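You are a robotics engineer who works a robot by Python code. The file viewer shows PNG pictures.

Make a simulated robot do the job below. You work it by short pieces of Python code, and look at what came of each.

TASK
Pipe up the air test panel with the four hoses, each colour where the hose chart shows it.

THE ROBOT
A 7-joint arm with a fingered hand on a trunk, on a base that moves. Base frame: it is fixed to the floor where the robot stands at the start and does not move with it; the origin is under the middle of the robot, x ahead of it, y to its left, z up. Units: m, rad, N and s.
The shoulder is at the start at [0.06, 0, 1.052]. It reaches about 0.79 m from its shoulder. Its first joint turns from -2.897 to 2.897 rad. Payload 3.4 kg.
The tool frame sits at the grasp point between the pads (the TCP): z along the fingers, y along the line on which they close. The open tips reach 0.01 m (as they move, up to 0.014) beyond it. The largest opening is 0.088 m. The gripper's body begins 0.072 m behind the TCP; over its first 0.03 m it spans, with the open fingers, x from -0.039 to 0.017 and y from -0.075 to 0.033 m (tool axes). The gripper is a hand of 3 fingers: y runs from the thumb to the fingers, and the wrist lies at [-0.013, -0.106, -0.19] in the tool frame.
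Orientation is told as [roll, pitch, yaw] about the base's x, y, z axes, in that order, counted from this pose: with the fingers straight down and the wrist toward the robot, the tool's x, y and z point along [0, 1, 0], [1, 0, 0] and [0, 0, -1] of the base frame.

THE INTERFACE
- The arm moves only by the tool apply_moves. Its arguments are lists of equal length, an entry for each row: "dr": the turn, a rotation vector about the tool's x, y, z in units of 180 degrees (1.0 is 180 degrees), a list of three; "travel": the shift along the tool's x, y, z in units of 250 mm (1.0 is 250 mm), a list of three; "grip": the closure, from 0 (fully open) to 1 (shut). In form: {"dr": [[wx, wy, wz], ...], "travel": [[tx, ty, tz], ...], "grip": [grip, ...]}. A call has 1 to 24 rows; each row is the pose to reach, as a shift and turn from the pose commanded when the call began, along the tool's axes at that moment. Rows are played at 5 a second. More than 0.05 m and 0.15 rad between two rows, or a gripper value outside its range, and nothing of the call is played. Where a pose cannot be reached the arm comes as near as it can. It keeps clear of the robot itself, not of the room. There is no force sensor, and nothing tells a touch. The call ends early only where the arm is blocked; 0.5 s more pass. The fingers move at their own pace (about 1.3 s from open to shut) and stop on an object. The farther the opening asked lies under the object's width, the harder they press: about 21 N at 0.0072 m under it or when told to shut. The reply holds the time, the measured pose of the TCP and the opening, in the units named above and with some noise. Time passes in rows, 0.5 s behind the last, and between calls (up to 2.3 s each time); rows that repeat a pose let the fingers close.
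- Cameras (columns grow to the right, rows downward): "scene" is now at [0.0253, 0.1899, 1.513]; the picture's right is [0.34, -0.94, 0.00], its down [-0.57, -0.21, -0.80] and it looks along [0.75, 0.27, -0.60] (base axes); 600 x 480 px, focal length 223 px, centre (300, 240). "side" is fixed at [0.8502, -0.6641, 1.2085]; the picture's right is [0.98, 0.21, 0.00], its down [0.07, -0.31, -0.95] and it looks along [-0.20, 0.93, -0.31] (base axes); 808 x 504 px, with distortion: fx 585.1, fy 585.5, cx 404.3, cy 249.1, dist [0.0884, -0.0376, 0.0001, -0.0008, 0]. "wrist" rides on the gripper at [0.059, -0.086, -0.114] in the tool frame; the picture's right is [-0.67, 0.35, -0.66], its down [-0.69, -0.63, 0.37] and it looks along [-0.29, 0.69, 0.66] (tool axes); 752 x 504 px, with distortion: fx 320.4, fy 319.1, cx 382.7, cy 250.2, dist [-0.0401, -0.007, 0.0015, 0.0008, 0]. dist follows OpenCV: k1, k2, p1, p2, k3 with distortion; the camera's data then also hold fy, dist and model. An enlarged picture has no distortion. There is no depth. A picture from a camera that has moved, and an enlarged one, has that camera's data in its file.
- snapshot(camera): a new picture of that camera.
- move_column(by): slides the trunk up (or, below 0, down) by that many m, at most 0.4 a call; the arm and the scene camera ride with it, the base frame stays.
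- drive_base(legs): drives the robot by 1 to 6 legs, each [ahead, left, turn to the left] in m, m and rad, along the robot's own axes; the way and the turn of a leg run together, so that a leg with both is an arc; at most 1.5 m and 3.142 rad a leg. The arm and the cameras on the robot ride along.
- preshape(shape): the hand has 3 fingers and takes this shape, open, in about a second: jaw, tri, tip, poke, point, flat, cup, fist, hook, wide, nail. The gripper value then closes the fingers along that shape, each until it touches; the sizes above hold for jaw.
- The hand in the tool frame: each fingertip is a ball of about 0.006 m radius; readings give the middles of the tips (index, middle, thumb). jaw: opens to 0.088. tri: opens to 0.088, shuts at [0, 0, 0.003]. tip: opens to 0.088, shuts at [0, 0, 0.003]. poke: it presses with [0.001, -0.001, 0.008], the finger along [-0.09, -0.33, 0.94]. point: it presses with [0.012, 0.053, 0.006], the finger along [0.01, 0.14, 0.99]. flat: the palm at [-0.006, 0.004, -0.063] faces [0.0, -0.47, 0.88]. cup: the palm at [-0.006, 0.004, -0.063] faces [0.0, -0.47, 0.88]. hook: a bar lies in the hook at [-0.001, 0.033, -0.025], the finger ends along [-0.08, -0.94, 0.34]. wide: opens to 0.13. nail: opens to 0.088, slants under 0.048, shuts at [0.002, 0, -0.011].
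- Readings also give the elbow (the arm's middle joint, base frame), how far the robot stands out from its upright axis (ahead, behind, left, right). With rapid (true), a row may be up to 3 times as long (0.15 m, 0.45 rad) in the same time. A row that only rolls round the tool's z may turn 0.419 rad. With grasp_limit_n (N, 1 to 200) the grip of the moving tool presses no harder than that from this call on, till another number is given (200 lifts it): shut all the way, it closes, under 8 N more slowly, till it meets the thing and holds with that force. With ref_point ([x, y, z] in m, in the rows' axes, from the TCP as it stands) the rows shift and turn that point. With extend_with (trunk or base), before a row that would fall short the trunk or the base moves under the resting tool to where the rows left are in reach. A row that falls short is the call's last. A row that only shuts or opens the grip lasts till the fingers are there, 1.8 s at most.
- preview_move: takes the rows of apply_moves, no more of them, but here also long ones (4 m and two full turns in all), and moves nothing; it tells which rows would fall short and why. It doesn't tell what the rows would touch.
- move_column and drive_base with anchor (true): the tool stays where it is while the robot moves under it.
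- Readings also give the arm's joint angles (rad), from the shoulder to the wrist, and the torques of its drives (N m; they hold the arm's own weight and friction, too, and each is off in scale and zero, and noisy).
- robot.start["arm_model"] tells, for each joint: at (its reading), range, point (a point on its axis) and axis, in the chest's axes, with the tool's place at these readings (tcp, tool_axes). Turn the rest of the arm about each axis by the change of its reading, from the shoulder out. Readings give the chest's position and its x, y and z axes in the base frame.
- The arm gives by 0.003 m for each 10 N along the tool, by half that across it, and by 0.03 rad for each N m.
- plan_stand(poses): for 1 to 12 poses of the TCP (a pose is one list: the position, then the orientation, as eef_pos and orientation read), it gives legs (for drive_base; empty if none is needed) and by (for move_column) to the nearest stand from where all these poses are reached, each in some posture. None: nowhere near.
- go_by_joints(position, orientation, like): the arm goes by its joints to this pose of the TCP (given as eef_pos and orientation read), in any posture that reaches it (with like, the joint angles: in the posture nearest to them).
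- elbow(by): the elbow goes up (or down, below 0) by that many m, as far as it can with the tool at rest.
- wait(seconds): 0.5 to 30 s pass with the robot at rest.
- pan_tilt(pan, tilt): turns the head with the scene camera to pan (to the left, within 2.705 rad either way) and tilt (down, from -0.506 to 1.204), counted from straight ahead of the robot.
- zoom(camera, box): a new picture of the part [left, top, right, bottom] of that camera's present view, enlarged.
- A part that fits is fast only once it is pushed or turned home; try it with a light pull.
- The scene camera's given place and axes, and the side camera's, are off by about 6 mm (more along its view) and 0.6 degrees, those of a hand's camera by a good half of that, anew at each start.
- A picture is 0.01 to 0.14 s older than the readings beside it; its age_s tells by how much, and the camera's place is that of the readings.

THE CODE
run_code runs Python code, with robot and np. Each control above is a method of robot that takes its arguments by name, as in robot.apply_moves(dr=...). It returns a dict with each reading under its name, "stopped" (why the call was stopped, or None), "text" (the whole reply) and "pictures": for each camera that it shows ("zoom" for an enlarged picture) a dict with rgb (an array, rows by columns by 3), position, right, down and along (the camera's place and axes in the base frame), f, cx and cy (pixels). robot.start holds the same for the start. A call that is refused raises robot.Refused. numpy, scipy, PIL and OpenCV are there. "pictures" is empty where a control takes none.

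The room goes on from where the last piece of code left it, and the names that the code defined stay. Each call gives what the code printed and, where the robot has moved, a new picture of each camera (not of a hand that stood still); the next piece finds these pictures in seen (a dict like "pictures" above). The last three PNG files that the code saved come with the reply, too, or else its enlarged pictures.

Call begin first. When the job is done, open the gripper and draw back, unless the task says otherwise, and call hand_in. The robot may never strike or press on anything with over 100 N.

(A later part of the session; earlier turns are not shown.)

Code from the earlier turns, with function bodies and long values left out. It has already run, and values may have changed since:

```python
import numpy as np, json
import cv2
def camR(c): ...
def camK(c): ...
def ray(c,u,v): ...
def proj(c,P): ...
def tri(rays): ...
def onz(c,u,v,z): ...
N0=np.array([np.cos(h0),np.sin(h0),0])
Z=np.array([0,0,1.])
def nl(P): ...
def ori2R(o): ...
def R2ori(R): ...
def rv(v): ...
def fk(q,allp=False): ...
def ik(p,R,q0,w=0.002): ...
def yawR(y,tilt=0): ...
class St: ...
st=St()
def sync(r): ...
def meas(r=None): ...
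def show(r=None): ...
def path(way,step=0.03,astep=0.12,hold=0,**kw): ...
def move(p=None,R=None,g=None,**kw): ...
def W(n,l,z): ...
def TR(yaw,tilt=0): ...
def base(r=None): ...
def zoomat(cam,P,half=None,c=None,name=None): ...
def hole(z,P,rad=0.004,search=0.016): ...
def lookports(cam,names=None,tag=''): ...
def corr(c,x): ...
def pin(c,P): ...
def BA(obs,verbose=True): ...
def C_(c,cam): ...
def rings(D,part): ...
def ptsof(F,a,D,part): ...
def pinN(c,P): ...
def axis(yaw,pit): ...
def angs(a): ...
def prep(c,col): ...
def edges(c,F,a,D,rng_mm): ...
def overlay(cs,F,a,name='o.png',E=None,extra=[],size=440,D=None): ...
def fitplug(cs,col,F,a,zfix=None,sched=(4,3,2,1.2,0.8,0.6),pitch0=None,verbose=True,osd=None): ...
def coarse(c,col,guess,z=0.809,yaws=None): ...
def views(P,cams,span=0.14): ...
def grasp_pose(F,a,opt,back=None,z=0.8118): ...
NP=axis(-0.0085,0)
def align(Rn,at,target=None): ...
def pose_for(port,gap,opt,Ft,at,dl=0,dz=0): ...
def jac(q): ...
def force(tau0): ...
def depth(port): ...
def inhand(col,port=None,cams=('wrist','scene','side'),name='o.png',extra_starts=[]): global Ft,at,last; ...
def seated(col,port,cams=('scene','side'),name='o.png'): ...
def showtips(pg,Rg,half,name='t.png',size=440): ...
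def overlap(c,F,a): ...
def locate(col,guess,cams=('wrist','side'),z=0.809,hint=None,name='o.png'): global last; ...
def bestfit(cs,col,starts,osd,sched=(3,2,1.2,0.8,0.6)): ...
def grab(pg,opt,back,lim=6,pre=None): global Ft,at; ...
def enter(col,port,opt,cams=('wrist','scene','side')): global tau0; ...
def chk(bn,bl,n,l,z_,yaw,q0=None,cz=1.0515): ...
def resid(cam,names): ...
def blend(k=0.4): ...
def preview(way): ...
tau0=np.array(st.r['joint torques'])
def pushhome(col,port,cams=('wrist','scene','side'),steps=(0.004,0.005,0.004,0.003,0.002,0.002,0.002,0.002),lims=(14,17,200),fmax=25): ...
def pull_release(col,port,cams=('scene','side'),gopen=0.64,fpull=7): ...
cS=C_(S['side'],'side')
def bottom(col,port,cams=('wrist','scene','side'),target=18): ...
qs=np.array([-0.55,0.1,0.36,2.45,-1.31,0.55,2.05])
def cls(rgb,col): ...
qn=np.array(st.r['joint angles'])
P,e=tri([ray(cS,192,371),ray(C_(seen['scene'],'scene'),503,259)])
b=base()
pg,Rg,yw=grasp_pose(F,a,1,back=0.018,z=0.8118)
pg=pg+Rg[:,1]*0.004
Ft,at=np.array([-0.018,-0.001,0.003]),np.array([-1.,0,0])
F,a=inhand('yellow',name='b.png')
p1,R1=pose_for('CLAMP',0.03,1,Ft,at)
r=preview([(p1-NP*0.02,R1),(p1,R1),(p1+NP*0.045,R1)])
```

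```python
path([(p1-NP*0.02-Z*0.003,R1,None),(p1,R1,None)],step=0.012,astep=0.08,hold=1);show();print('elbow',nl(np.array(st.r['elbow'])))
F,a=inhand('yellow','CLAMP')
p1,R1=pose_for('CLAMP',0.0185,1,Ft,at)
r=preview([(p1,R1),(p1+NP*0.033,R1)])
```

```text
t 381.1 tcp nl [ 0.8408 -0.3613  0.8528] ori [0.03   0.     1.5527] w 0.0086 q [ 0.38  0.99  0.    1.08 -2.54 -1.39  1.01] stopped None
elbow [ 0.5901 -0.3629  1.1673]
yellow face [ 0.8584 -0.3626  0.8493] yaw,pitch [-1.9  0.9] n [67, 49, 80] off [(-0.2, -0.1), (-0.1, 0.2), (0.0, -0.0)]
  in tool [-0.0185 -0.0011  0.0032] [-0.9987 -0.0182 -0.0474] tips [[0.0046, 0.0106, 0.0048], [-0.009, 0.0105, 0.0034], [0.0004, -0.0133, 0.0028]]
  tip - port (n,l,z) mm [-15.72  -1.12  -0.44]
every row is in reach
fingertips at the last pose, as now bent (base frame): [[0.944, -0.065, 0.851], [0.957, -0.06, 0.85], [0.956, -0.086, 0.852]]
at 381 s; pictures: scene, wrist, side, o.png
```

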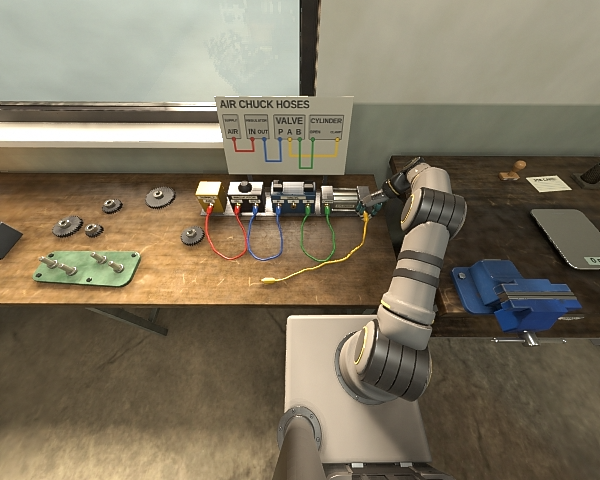

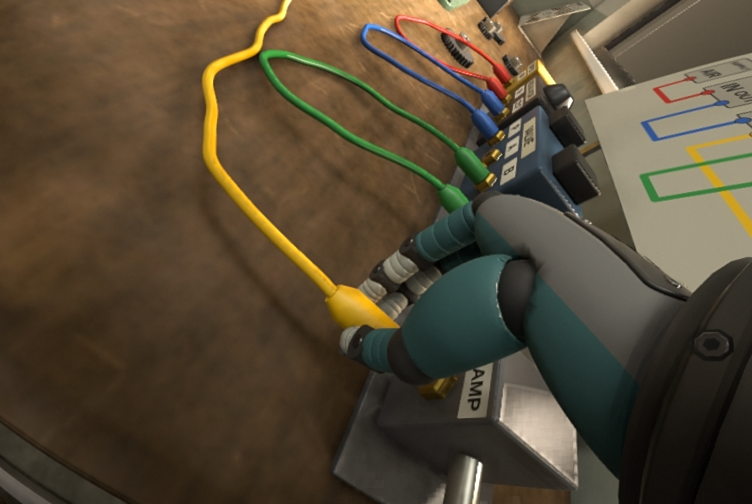

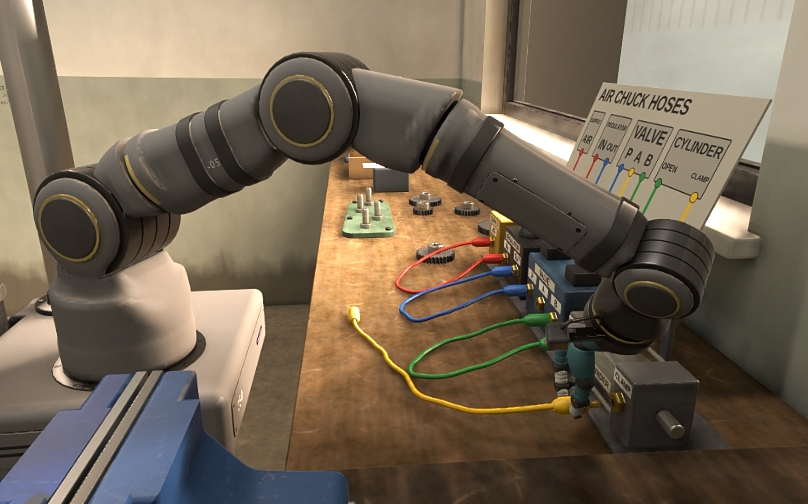

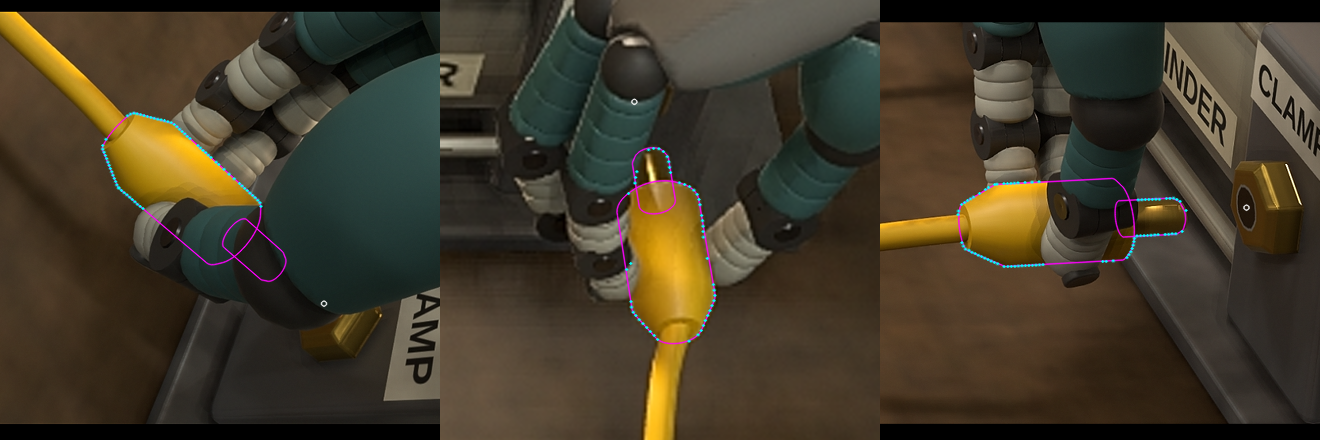

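```python
enter('yellow','CLAMP',1);show()
assert 0.001<depth('CLAMP')<0.005
pushhome('yellow','CLAMP',steps=(0.004,0.005,0.004,0.003,0.002,0.002),lims=(14,17,200))
show()
```

```text
yellow face [ 0.8697 -0.3618  0.8495] yaw,pitch [-0.7  0.3] n [63, 44, 88] off [(-0.2, -0.6), (-0.0, 0.2), (0.1, -0.0)]
  in tool [-0.0187 -0.0009  0.0037] [-0.9984 -0.0216 -0.0522] tips [[0.0046, 0.0106, 0.0048], [-0.009, 0.0105, 0.0034], [0.0004, -0.0133, 0.0028]]
  tip - port (n,l,z) mm [-4.37  0.15 -0.41]
force [ 1.2 -0.9  0.5]
yellow face [ 0.8769 -0.362   0.8498] yaw,pitch [ 0.6 -0. ] n [62, 41, 63] off [(-0.3, -0.2), (-0.5, 0.3), (0.1, -0.0)]
  in tool [-0.0185 -0.0009  0.0038] [-0.9989  0.0006 -0.0466] tips [[0.0046, 0.0106, 0.0048], [-0.0091, 0.0126, 0.0039], [0.0004, -0.0133, 0.0028]]
  tip - port (n,l,z) mm [ 2.8   0.23 -0.18]
t 383.2 tcp nl [ 0.8588 -0.362   0.8544] ori [ 0.048  -0.002   1.5787] w 0.0086 q [ 0.34  1.12 -0.05  0.86 -2.51 -1.5   1.06] stopped None
force [ 4.8 -1.7  0.5]
yellow face [ 0.879  -0.3619  0.8497] yaw,pitch [ 2.3 -1. ] n [63, 40, 64] off [(0.7, -0.2), (0.1, 0.4), (0.0, 0.0)]
  in tool [-0.0166 -0.0008  0.004 ] [-0.9991  0.0298 -0.0295] tips [[0.0075, 0.0099, 0.0044], [-0.0106, 0.0104, 0.0034], [0.0004, -0.0133, 0.0028]]
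  tip - port (n,l,z) mm [ 4.89  0.76 -0.48]
force [ 8.  -3.2  1.3]
yellow face [ 0.8824 -0.3614  0.8499] yaw,pitch [-1.7 -0.5] n [60, 46, 55] off [(-0.1, -0.9), (-0.4, 0.2), (0.1, 0.0)]
  in tool [-0.015  -0.0002  0.0038] [-0.9985 -0.0394 -0.0383] tips [[0.0022, 0.0106, 0.0048], [-0.009, 0.0116, 0.0035], [-0.0004, -0.0123, 0.0026]]
  tip - port (n,l,z) mm [ 8.35  0.37 -0.14]
force [ 8.7 -0.8  1.7]
yellow face [ 0.8828 -0.3622  0.8502] yaw,pitch [ 2.1 -1.5] n [66, 36, 56] off [(0.2, -0.6), (-0.5, 0.3), (0.1, 0.0)]
  in tool [-0.0113 -0.0013  0.0037] [-0.9994  0.0276 -0.0219] tips [[0.0089, 0.0105, 0.0039], [-0.0095, 0.0109, 0.0037], [0.001, -0.012, 0.0031]]
  tip - port (n,l,z) mm [ 8.69  0.49 -0.1 ]
force [15.6 -3.1  2.3]
yellow face [ 0.8842 -0.3612  0.8498] yaw,pitch [-1.2 -2.2] n [68, 40, 58] off [(-0.4, -1.6), (-0.1, 0.1), (0.2, 0.1)]
  in tool [-0.0097 -0.0003  0.0041] [-0.9995 -0.0309 -0.0085] tips [[0.0057, 0.0111, 0.0038], [-0.0089, 0.0106, 0.0035], [0.0031, -0.0118, 0.003]]
  tip - port (n,l,z) mm [10.06  0.67 -0.67]
force [15.5 -3.1  2. ]
yellow face [ 0.8845 -0.3612  0.85  ] yaw,pitch [-2.3 -1.9] n [69, 42, 56] off [(-0.1, -0.2), (-0.2, 0.3), (0.1, -0.0)]
  in tool [-0.0081 -0.0006  0.0037] [-0.9987 -0.0492 -0.0143] tips [[0.0084, 0.0103, 0.004], [-0.0089, 0.0106, 0.0035], [0.0034, -0.0121, 0.0017]]
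  tip - port (n,l,z) mm [10.44  0.39 -0.44]
force [14.9 -1.9  3.3]
yellow face [ 0.8862 -0.3611  0.85  ] yaw,pitch [-2.5 -1.2] n [63, 43, 60] off [(0.0, -1.4), (-0.2, 0.2), (0.2, 0.1)]
  in tool [-0.0077 -0.0008  0.0035] [-0.9982 -0.0539 -0.0271] tips [[0.0075, 0.0118, 0.0045], [-0.0089, 0.0106, 0.0035], [0.0045, -0.0119, 0.0013]]
  tip - port (n,l,z) mm [12.05  0.44 -0.23]
t 390.6 tcp nl [ 0.8731 -0.3609  0.8535] ori [ 0.056  -0.003   1.5837] w 0.0086 q [ 0.33  1.25 -0.06  0.62 -2.51 -1.59  1.13] stopped None
at 391 s; pictures: scene, wrist, side, a.png, b.png, c.png
```

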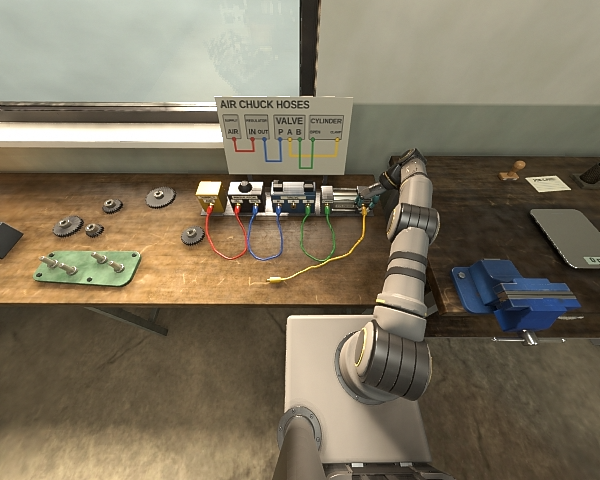

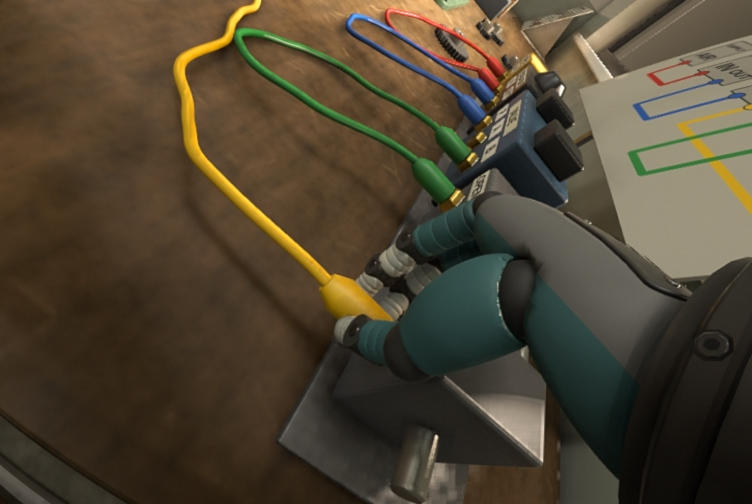

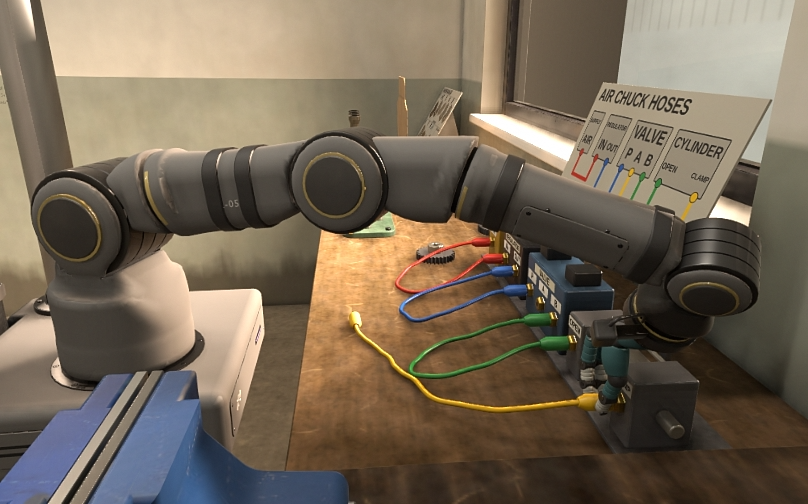

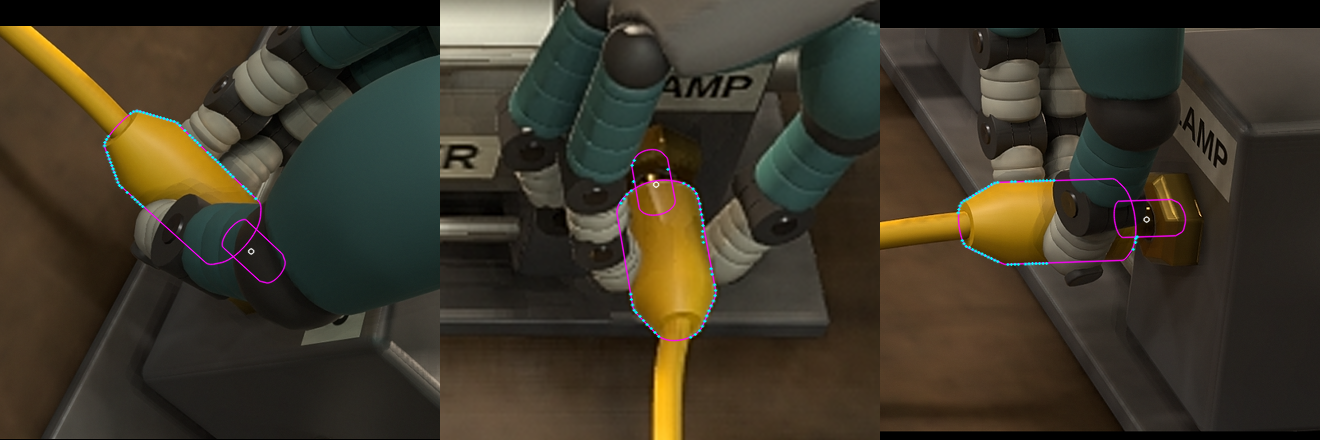

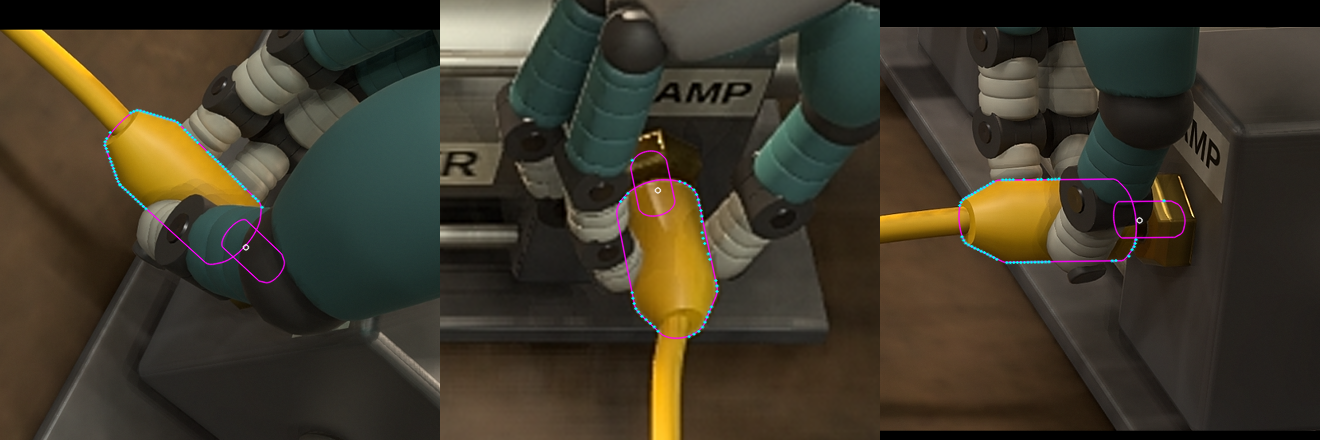

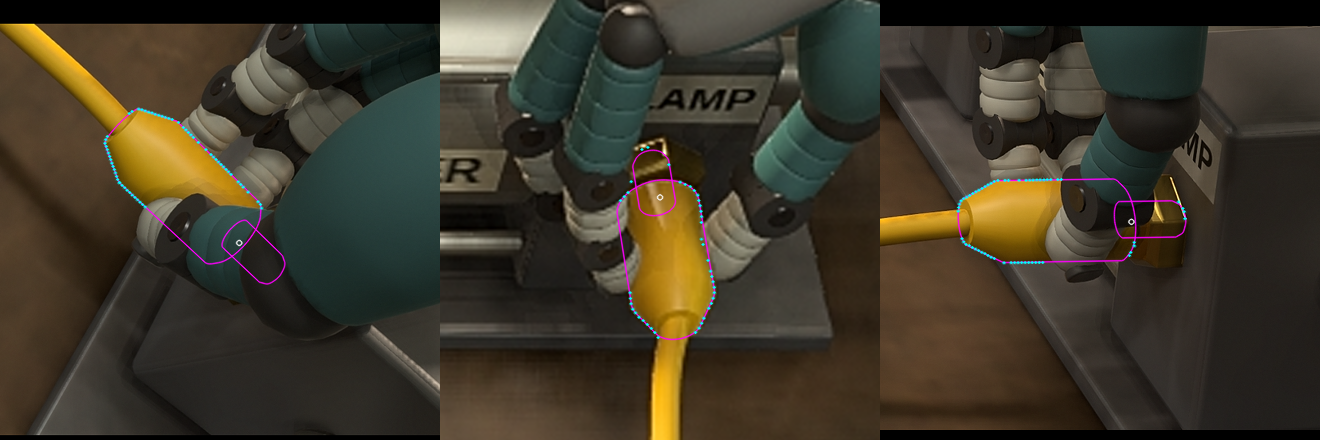

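```python
for i,d in enumerate([NP*0.0018-Z*0.0008,NP*0.0015-Z*0.0003,NP*0.0015]):
    move(st.p+d,step=0.002,hold=1);fo=force(tau0);print('force',fo)
    F,a=inhand('yellow','CLAMP',name='abc'[min(i,2)]+'.png')
    if depth('CLAMP')>0.0139 or np.linalg.norm(fo)>23: break
show()
```

```text
force [15.8 -1.6  1.1]
yellow face [ 0.8877 -0.3609  0.8496] yaw,pitch [-2.9 -0.6] n [68, 48, 48] off [(0.3, -0.8), (0.0, 0.2), (0.1, 0.1)]
  in tool [-0.0074 -0.0005  0.0031] [-0.9975 -0.0597 -0.0371] tips [[0.0075, 0.0118, 0.0045], [-0.0089, 0.0106, 0.0035], [0.0045, -0.0119, 0.0013]]
  tip - port (n,l,z) mm [13.61  0.64 -0.45]
force [19.7 -1.9  0.6]
yellow face [ 0.8879 -0.3609  0.8497] yaw,pitch [-3.3 -0.4] n [63, 50, 49] off [(0.1, -1.6), (0.0, 0.2), (0.2, 0.1)]
  in tool [-0.0061 -0.0005  0.0028] [-0.9969 -0.0673 -0.0408] tips [[0.0075, 0.0118, 0.0045], [-0.0089, 0.0106, 0.0035], [0.0057, -0.0106, 0.002]]
  tip - port (n,l,z) mm [13.83  0.53 -0.35]
force [20.9 -1.9  1.6]
yellow face [ 0.888  -0.3608  0.8497] yaw,pitch [-3.5 -0.3] n [67, 46, 52] off [(0.1, -1.7), (0.0, 0.3), (0.2, 0.1)]
  in tool [-0.0047 -0.0004  0.0028] [-0.9966 -0.0715 -0.0413] tips [[0.0075, 0.0118, 0.0045], [-0.0089, 0.0106, 0.0035], [0.0054, -0.0118, 0.0021]]
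  tip - port (n,l,z) mm [13.89  0.51 -0.35]
t 392.2 tcp nl [ 0.8763 -0.3603  0.8537] ori [ 0.058  -0.004   1.5847] w 0.009 q [ 0.33  1.29 -0.06  0.54 -2.5  -1.62  1.15] stopped None
at 392 s; pictures: scene, wrist, side, a.png, b.png, c.png
```

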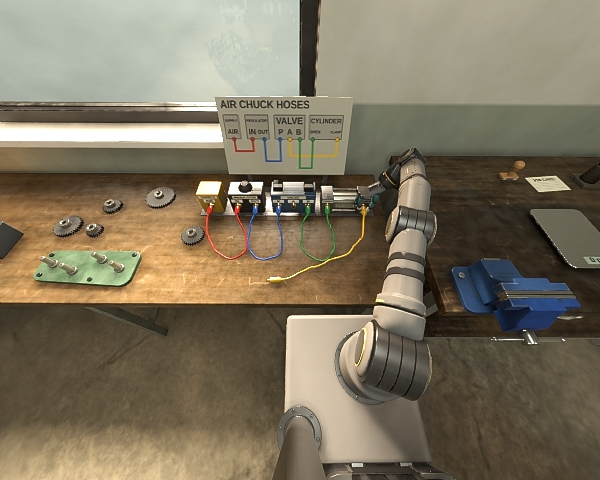

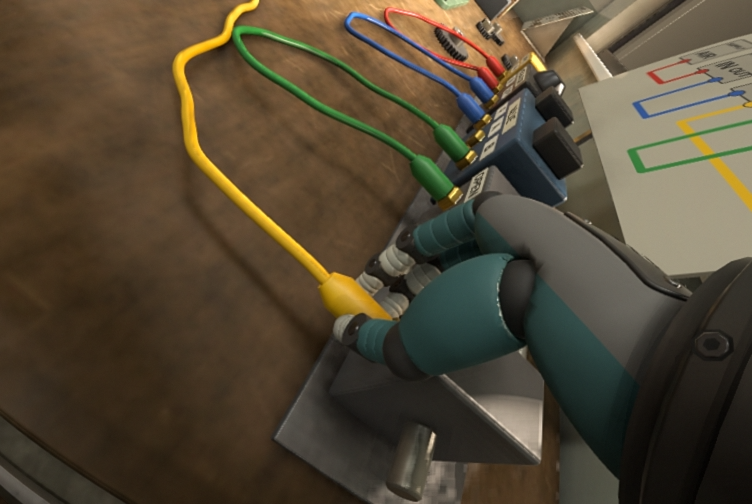

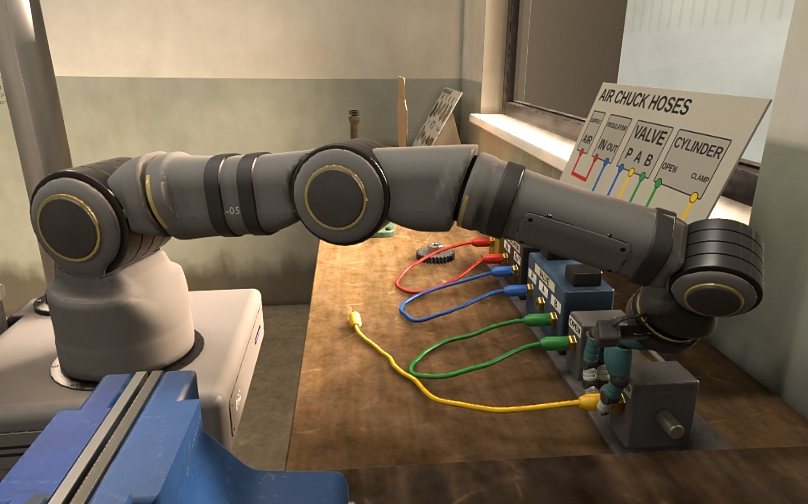

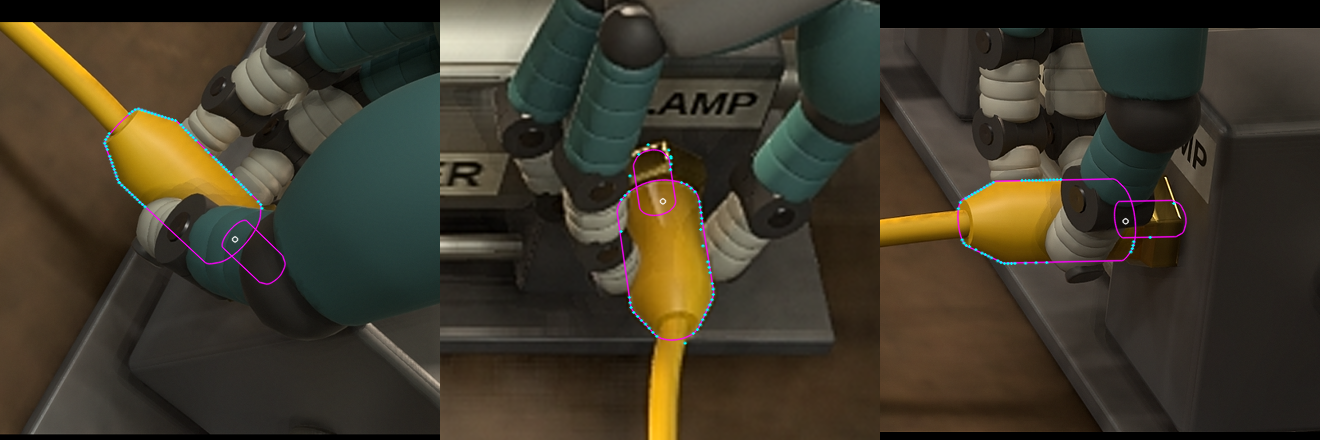

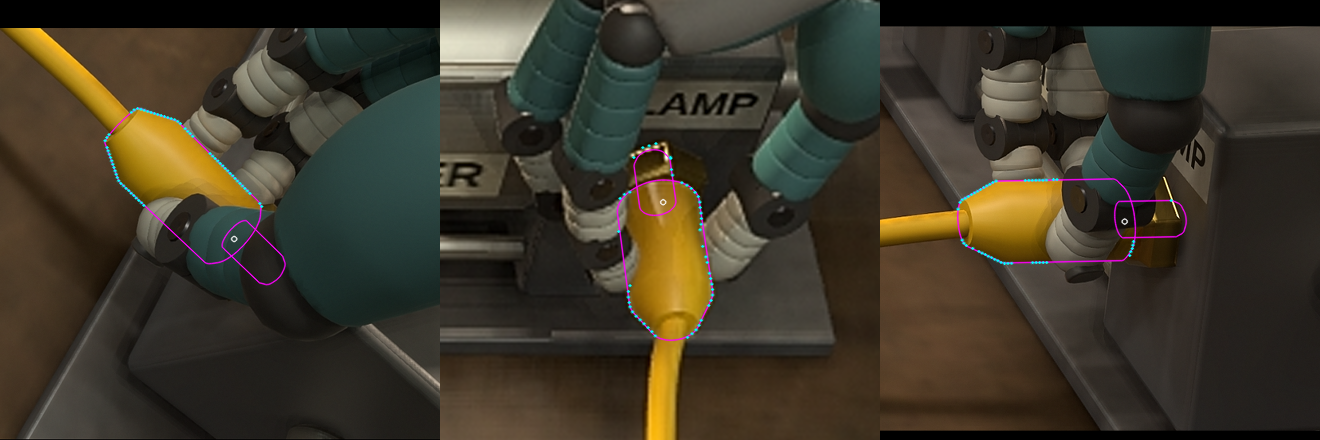

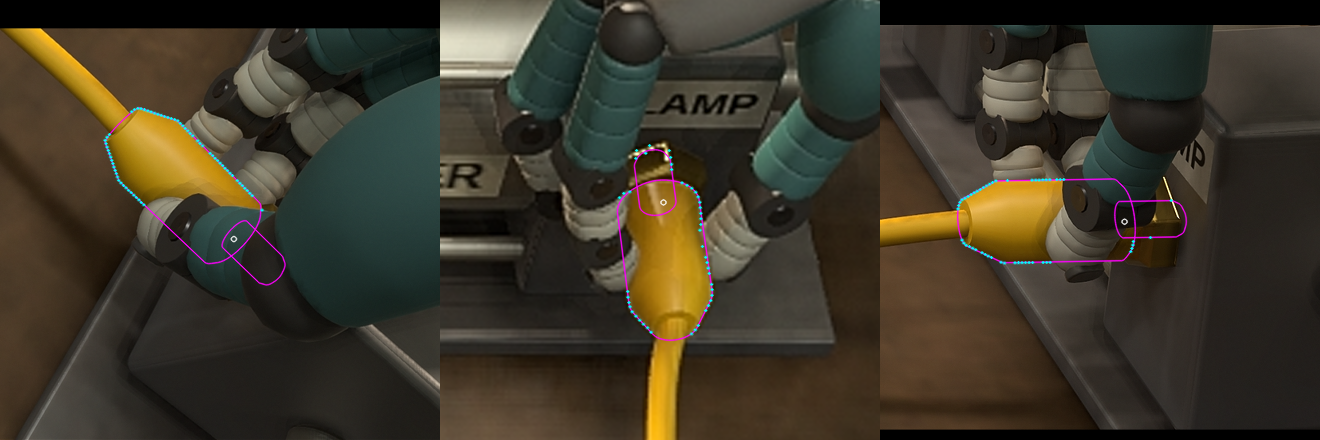

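```python
pull_release('yellow','CLAMP')
show()
```

```text
pull 0.008 [ 5.1 -0.3  1.2]
pull 0.011 [-0.7  0.8  1.3]
pull 0.013 [-7.5  1.6  2.4]
yellow face [ 0.8882 -0.3611  0.8497] yaw,pitch [-2.2  0.7] n [53, 56] off [(-0.0, 0.2), (0.0, -0.0)]
   CLAMP face - port mm [ 0.09  1.01 -0.27]
yellow face [ 0.8881 -0.3612  0.8496] yaw,pitch [-2.8  0.5] n [62, 93] off [(-0.3, 0.2), (0.0, -0.0)]
   CLAMP face - port mm [ 0.02  0.86 -0.29]
t 400.2 tcp nl [ 0.8251 -0.3601  0.943 ] ori [ 0.049  -0.003   1.5817] w 0.032 q [ 0.32  0.81 -0.11  1.11 -2.5  -1.57  1.06] stopped None
at 400 s; pictures: scene, wrist, side, a.png, b.png
```

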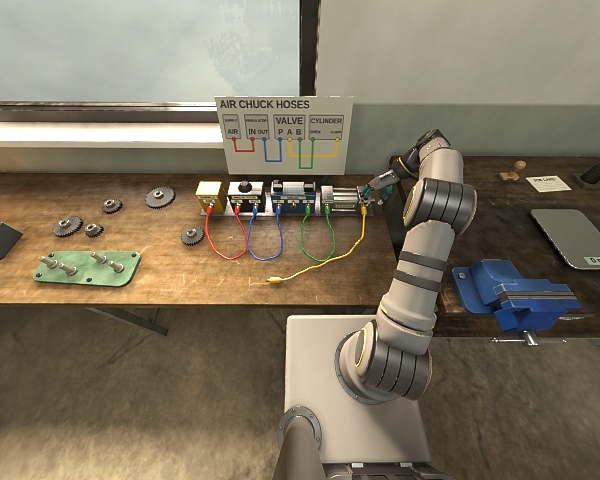

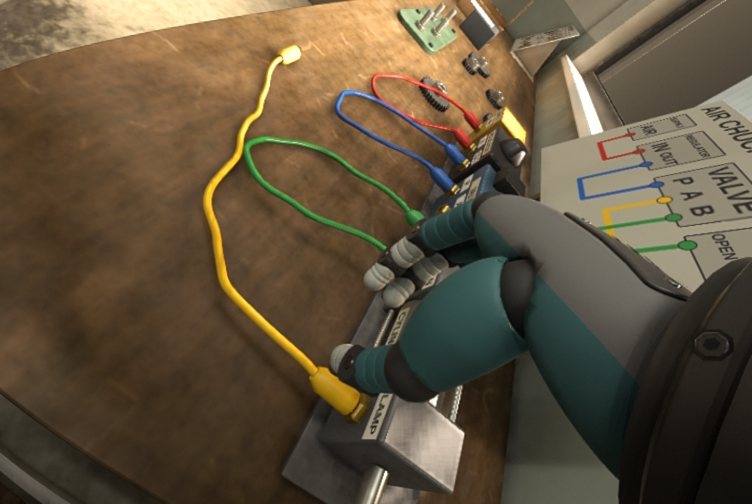

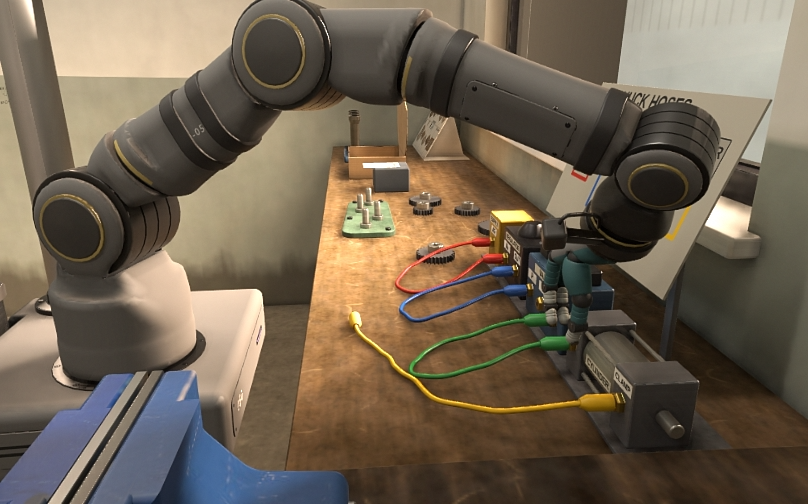

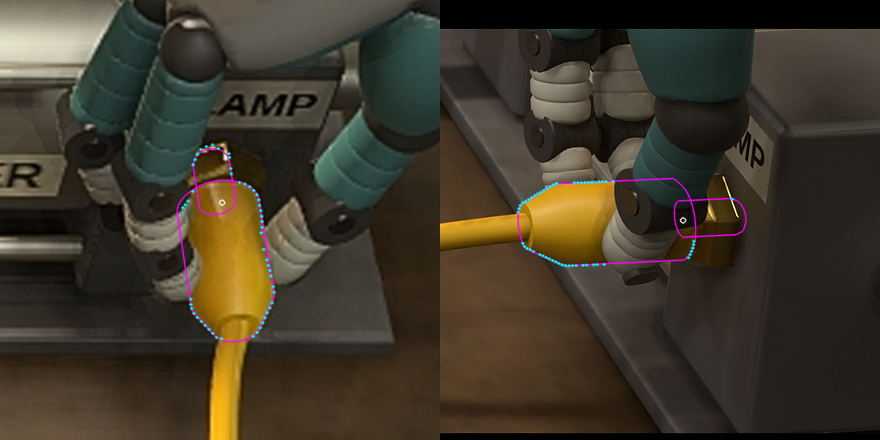

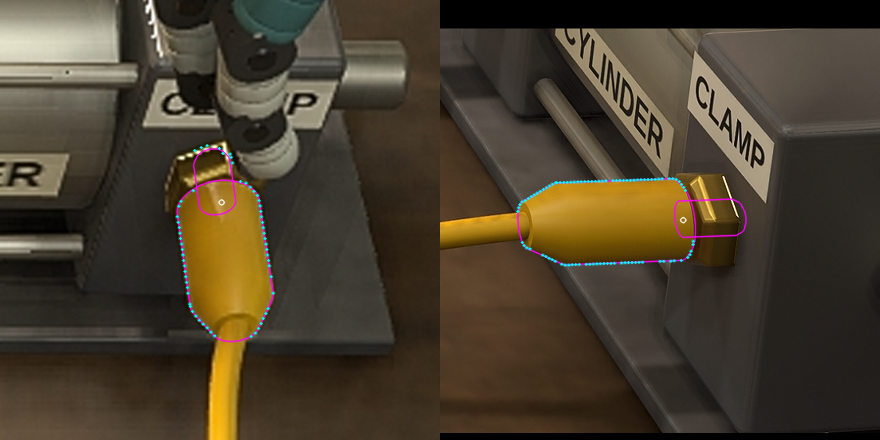

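```python
move(W(0.77,-0.30,1.05),TR(0.8));show()
b=base()
r=robot.drive_base(legs=[[0.255-b[0],0,0],[0,-0.19-b[1],0]]); sync(r); b=base();print(b);show()
move(W(0.68,-0.12,1.10),TR(0.3));show()
q,e=chk(b[0],b[1],0.66,-0.06,1.08,0.1,qs);print(q,e)
r=robot.go_by_joints(position=W(0.66,-0.06,1.08).tolist(),orientation=R2ori(TR(0.1)).tolist(),like=q.tolist());sync(r);show()
st.p=0.5*(st.p+W(0.66,-0.06,1.08));st.R=TR(0.1)
g=onz(cS,354,319,0.809);print(nl(g))
print(chk(b[0],b[1],*nl(g)[:2],0.811,0.1,qs))
```

```text
t 402.1 tcp nl [ 0.7694 -0.3019  1.0514] ori [ 0.001  -0.004   0.8037] w 0.032 q [ 0.13  0.06 -0.2   1.84 -2.44 -1.05  1.71] stopped None
[ 0.2557 -0.1867  0.0107]
t 404.0 tcp nl [ 0.7161 -0.2104  1.0522] ori [ 0.     -0.006   0.8107] w 0.032 q [ 0.13  0.06 -0.2   1.84 -2.44 -1.05  1.71] stopped None
t 405.7 tcp nl [ 0.6819 -0.1182  1.0996] ori [-0.003  -0.004   0.3037] w 0.032 q [ 0.15 -0.3   0.19  2.04 -2.85 -0.78  2.76] stopped None
[-0.85 -0.34 -0.36  2.13 -0.5   0.78  0.63] 0.0
t 408.7 tcp nl [ 0.6606 -0.06    1.0805] ori [-0.001  -0.002   0.1007] w 0.0319 q [-0.85 -0.34 -0.36  2.12 -0.5   0.78  0.63] stopped None
[ 0.6137 -0.0367  0.809 ]
(array([ 0.  ,  0.38,  0.58,  2.52, -2.17,  0.53,  2.48]), 0.0066)
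at 409 s; pictures: scene, wrist, side
```

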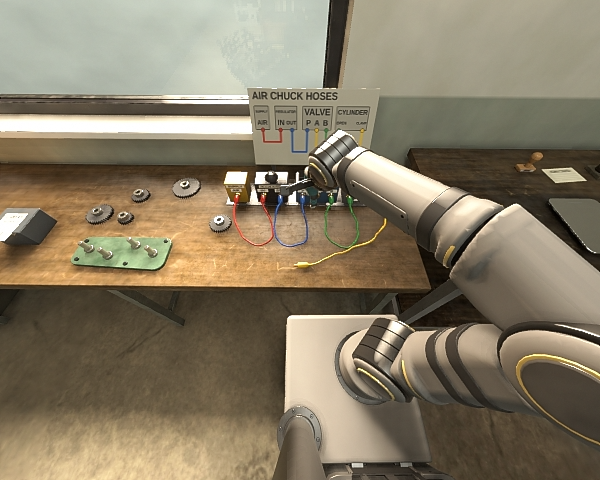

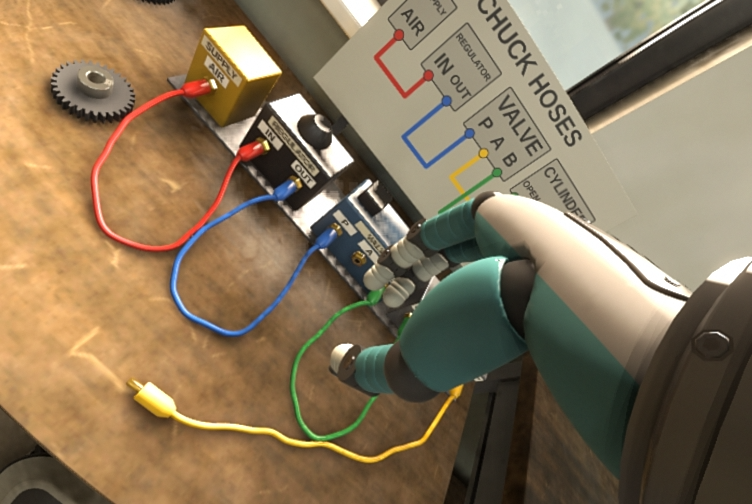

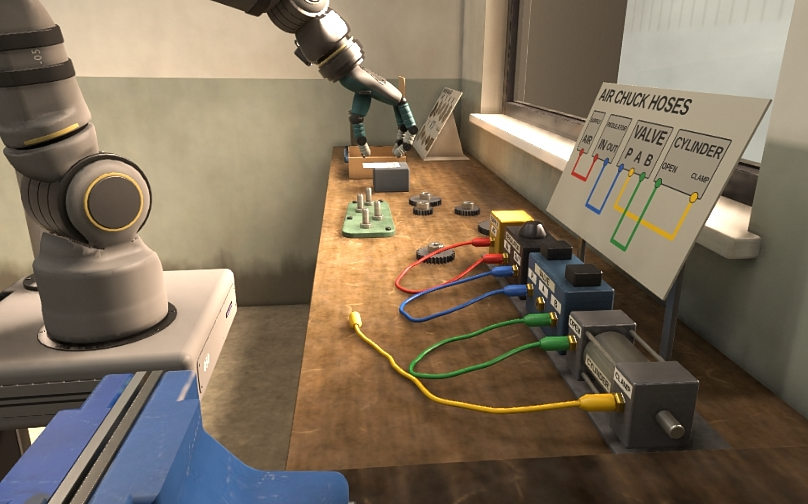

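```python
r=robot.drive_base(legs=[[-0.04,0,0]]); sync(r); b=base();print(b)
print(chk(b[0],b[1],*nl(g)[:2],0.811,0.1,qs))
q,e=chk(b[0],b[1],0.64,-0.04,0.93,0.1,qs);print(q,e)
r=robot.go_by_joints(position=W(0.64,-0.04,0.93).tolist(),orientation=R2ori(TR(0.1)).tolist(),like=q.tolist());sync(r);show()
st.p=0.5*(st.p+W(0.64,-0.04,0.93));st.R=TR(0.1)
move(g+Z*0.07+N0*0.022,TR(0.1),0.62);st.r=robot.wait(seconds=0.5);show();blend()
Fp,ap=locate('yellow',g,cams=('wrist','side'),hint=np.pi/2+0.1)
pg,Rg,yw=grasp_pose(Fp,ap,2,back=0.0145,z=0.8119);print(nl(pg),yw)
showtips(pg,Rg,0.022)
```

```text
[ 0.2152 -0.1887  0.0087]
(array([-0.11,  0.41,  0.39,  2.41, -2.24,  0.45,  2.5 ]), 0.0)
[-0.27  0.03  0.18  2.31 -0.87  0.28  1.13] 0.0
t 411.6 tcp nl [ 0.6402 -0.0393  0.9302] ori [-0.001   0.001   0.1007] w 0.0319 q [-0.48  0.02 -0.04  2.31 -0.83  0.28  1.09] stopped None
t 413.2 tcp nl [ 0.6338 -0.0369  0.8808] ori [-0.001  -0.001   0.1007] w 0.0327 q [-0.57  0.16 -0.13  2.36 -1.51  0.2   1.81] stopped None
yellow face [ 0.6136 -0.0244  0.8088] yaw,pitch [93.2  0.2] n [102, 44] off [(0.0, -0.1), (0.8, 0.9)]
[ 0.6144 -0.0388  0.8119] 0.05621666182703766
at 413 s; pictures: scene, wrist, side, o.png, t.png
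```

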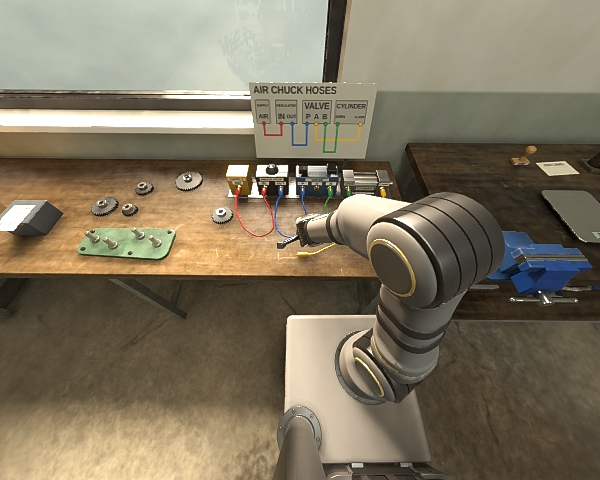

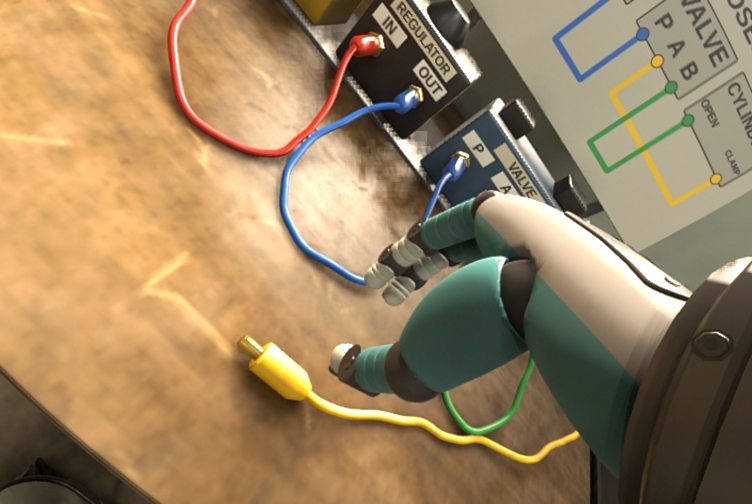

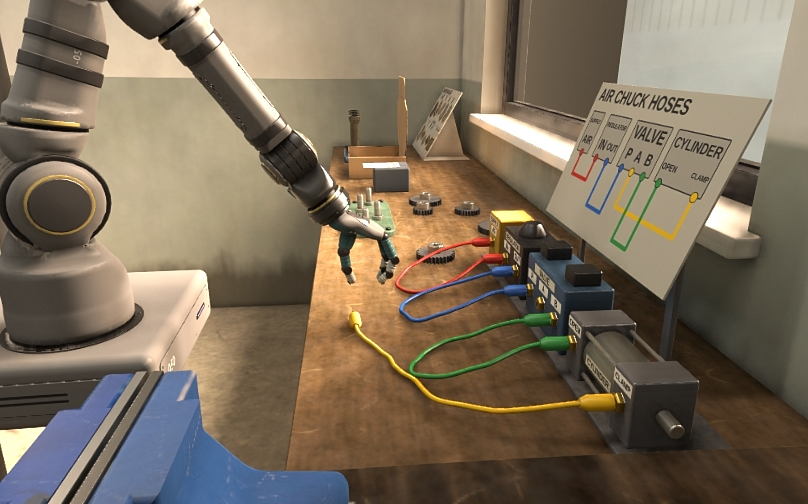

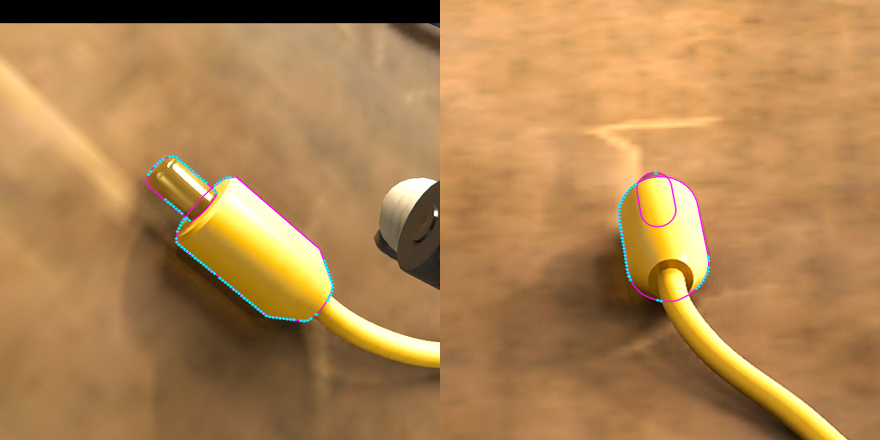

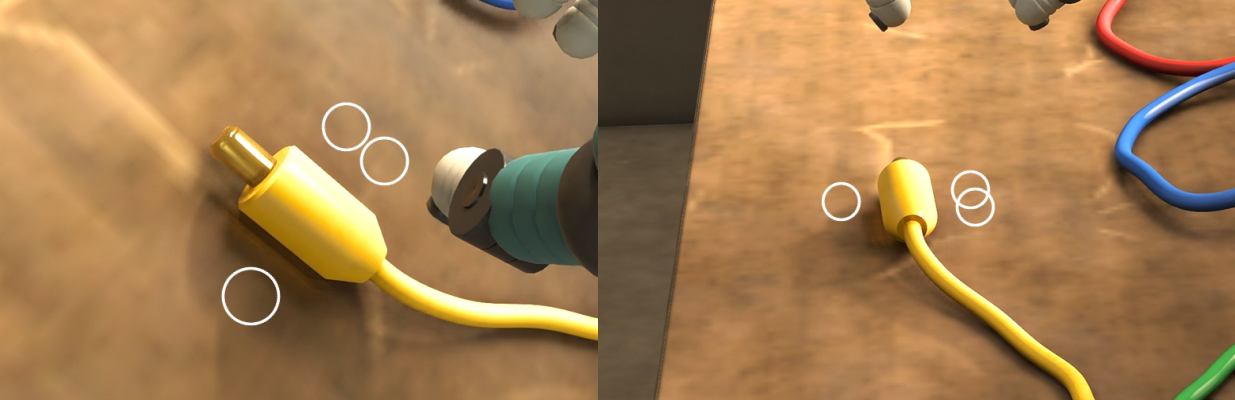

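```python
move(pg+Z*0.022,Rg,step=0.015,hold=1);show();blend()
grab(pg,2,0.0145,lim=7)
r=move(st.p+Z*0.015,step=0.004,hold=1); show()
F,a=inhand('yellow',cams=('wrist','side'),name='a.png')
assert st.r['gripper_width']>0.006 and abs(Ft[2]-0.0025)<0.004
way=[(W(0.635,-0.05,0.89),TR(-0.1)),(W(0.68,-0.06,0.945),TR(-0.5)),(W(0.74,-0.07,0.945),TR(-1.0))]
r=preview(way);assert r['text'].startswith('every')
path([(p,R,None) for p,R in way],step=0.014,astep=0.07);show();print(st.r['fingertips'])
```

```text
t 414.6 tcp nl [ 0.6144 -0.037   0.8331] ori [-0.004  -0.001   0.0567] w 0.0327 q [-0.54  0.28 -0.03  2.42 -2.09  0.3   2.49] stopped None
t 415.8 tcp nl [ 0.6142 -0.0394  0.812 ] ori [-0.004  -0.001   0.0567] w 0.0327 q [-0.46  0.37  0.04  2.41 -2.27  0.36  2.66] stopped None
0.01 [[0.0052, 0.0093, 0.0041], [-0.0095, 0.0117, 0.003], [-0.0008, -0.0156, 0.0028]]
t 418.9 tcp nl [ 0.6152 -0.0393  0.8257] ori [-0.004  -0.001   0.0567] w 0.0102 q [-0.5   0.31  0.    2.42 -2.16  0.32  2.56] stopped None
yellow face [ 0.6105 -0.0244  0.8227] yaw,pitch [98.7  0.6] n [66, 45] off [(0.3, -0.5), (-0.0, 0.1)]
  in tool [ 0.0147 -0.0031  0.0042] [ 0.9954 -0.0951 -0.0119] tips [[0.0052, 0.0093, 0.0041], [-0.0095, 0.0117, 0.003], [-0.0003, -0.0151, 0.0032]]
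every row is in reach
fingertips at the last pose, as now bent (base frame): [[0.737, 0.157, 0.94], [0.73, 0.144, 0.941], [0.715, 0.169, 0.941]]
t 423.2 tcp nl [ 0.7388 -0.0694  0.9451] ori [-0.002   0.007  -0.9963] w 0.0102 q [-0.56  0.51 -0.14  1.59 -0.66  1.06  1.78] stopped None
[[0.0052, 0.0093, 0.0041], [-0.0095, 0.0117, 0.003], [-0.0003, -0.0151, 0.0032]]
at 423 s; pictures: scene, wrist, side, a.png
```

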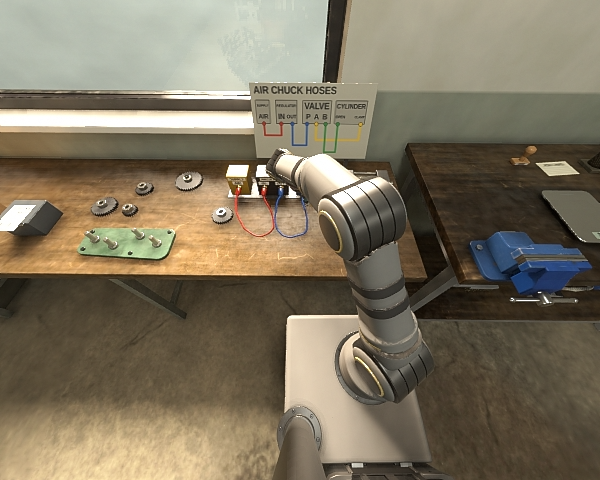

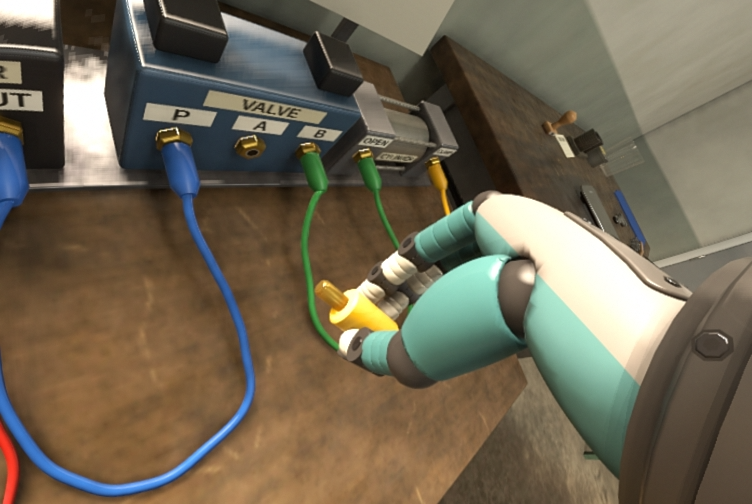

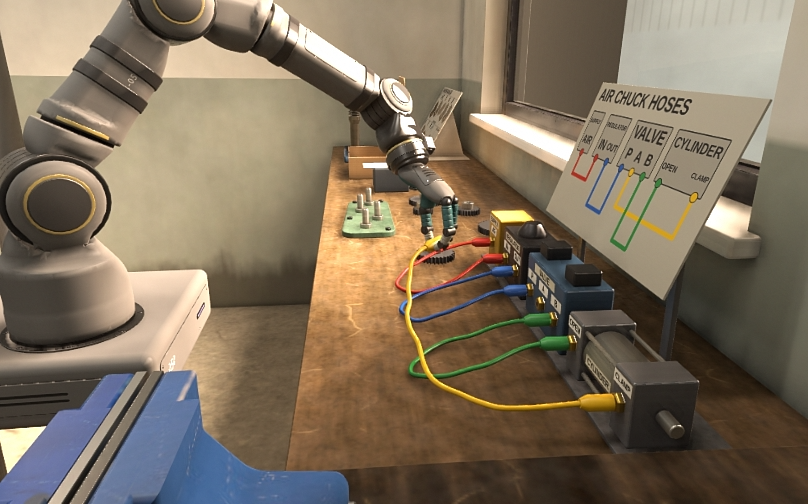

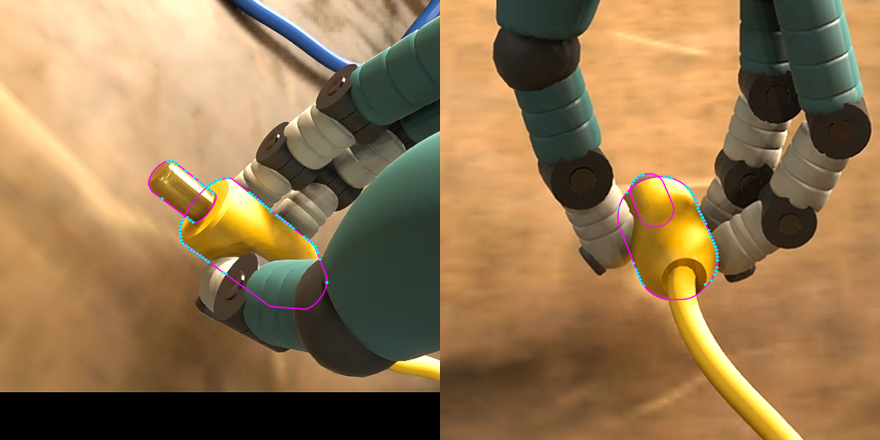

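```python
b=base()
r=robot.drive_base(legs=[[0.318-b[0],-0.085-b[1],0]],anchor=True); sync(r); print(base()); show()
p1,R1=pose_for('A',0.036,2,Ft,at)
path([(W(0.79,-0.09,0.90),TR(-1.45),None),(p1-NP*0.018+Z*0.012,R1,None),(p1,R1,None)],step=0.012,astep=0.07,hold=1);show()
F,a=inhand('yellow','A')
```

```text
[ 0.3147 -0.0857  0.0077]
t 426.8 tcp nl [ 0.7386 -0.0692  0.9445] ori [ 0.002   0.002  -1.0023] w 0.0098 q [-0.53  0.06 -0.23  2.21 -0.83  0.88  1.86] stopped None
t 430.0 tcp nl [ 0.8375 -0.1001  0.8534] ori [-0.011  -0.003  -1.6733] w 0.0099 q [-0.37  0.79 -0.26  1.47 -0.48  1.14  2.1 ] stopped None
yellow face [ 0.8538 -0.0979  0.8512] yaw,pitch [-0.6  3.3] n [86, 0, 66] off [(0.0, 0.1), (0.0, 0.0), (-0.0, 0.0)]
  in tool [ 0.0141 -0.0031  0.003 ] [ 0.9933 -0.0933 -0.0689] tips [[0.006, 0.0092, 0.0042], [-0.0095, 0.0117, 0.003], [0.0004, -0.015, 0.0031]]
  tip - port (n,l,z) mm [-22.55   0.08   2.07]
at 430 s; pictures: scene, wrist, side, o.png
```

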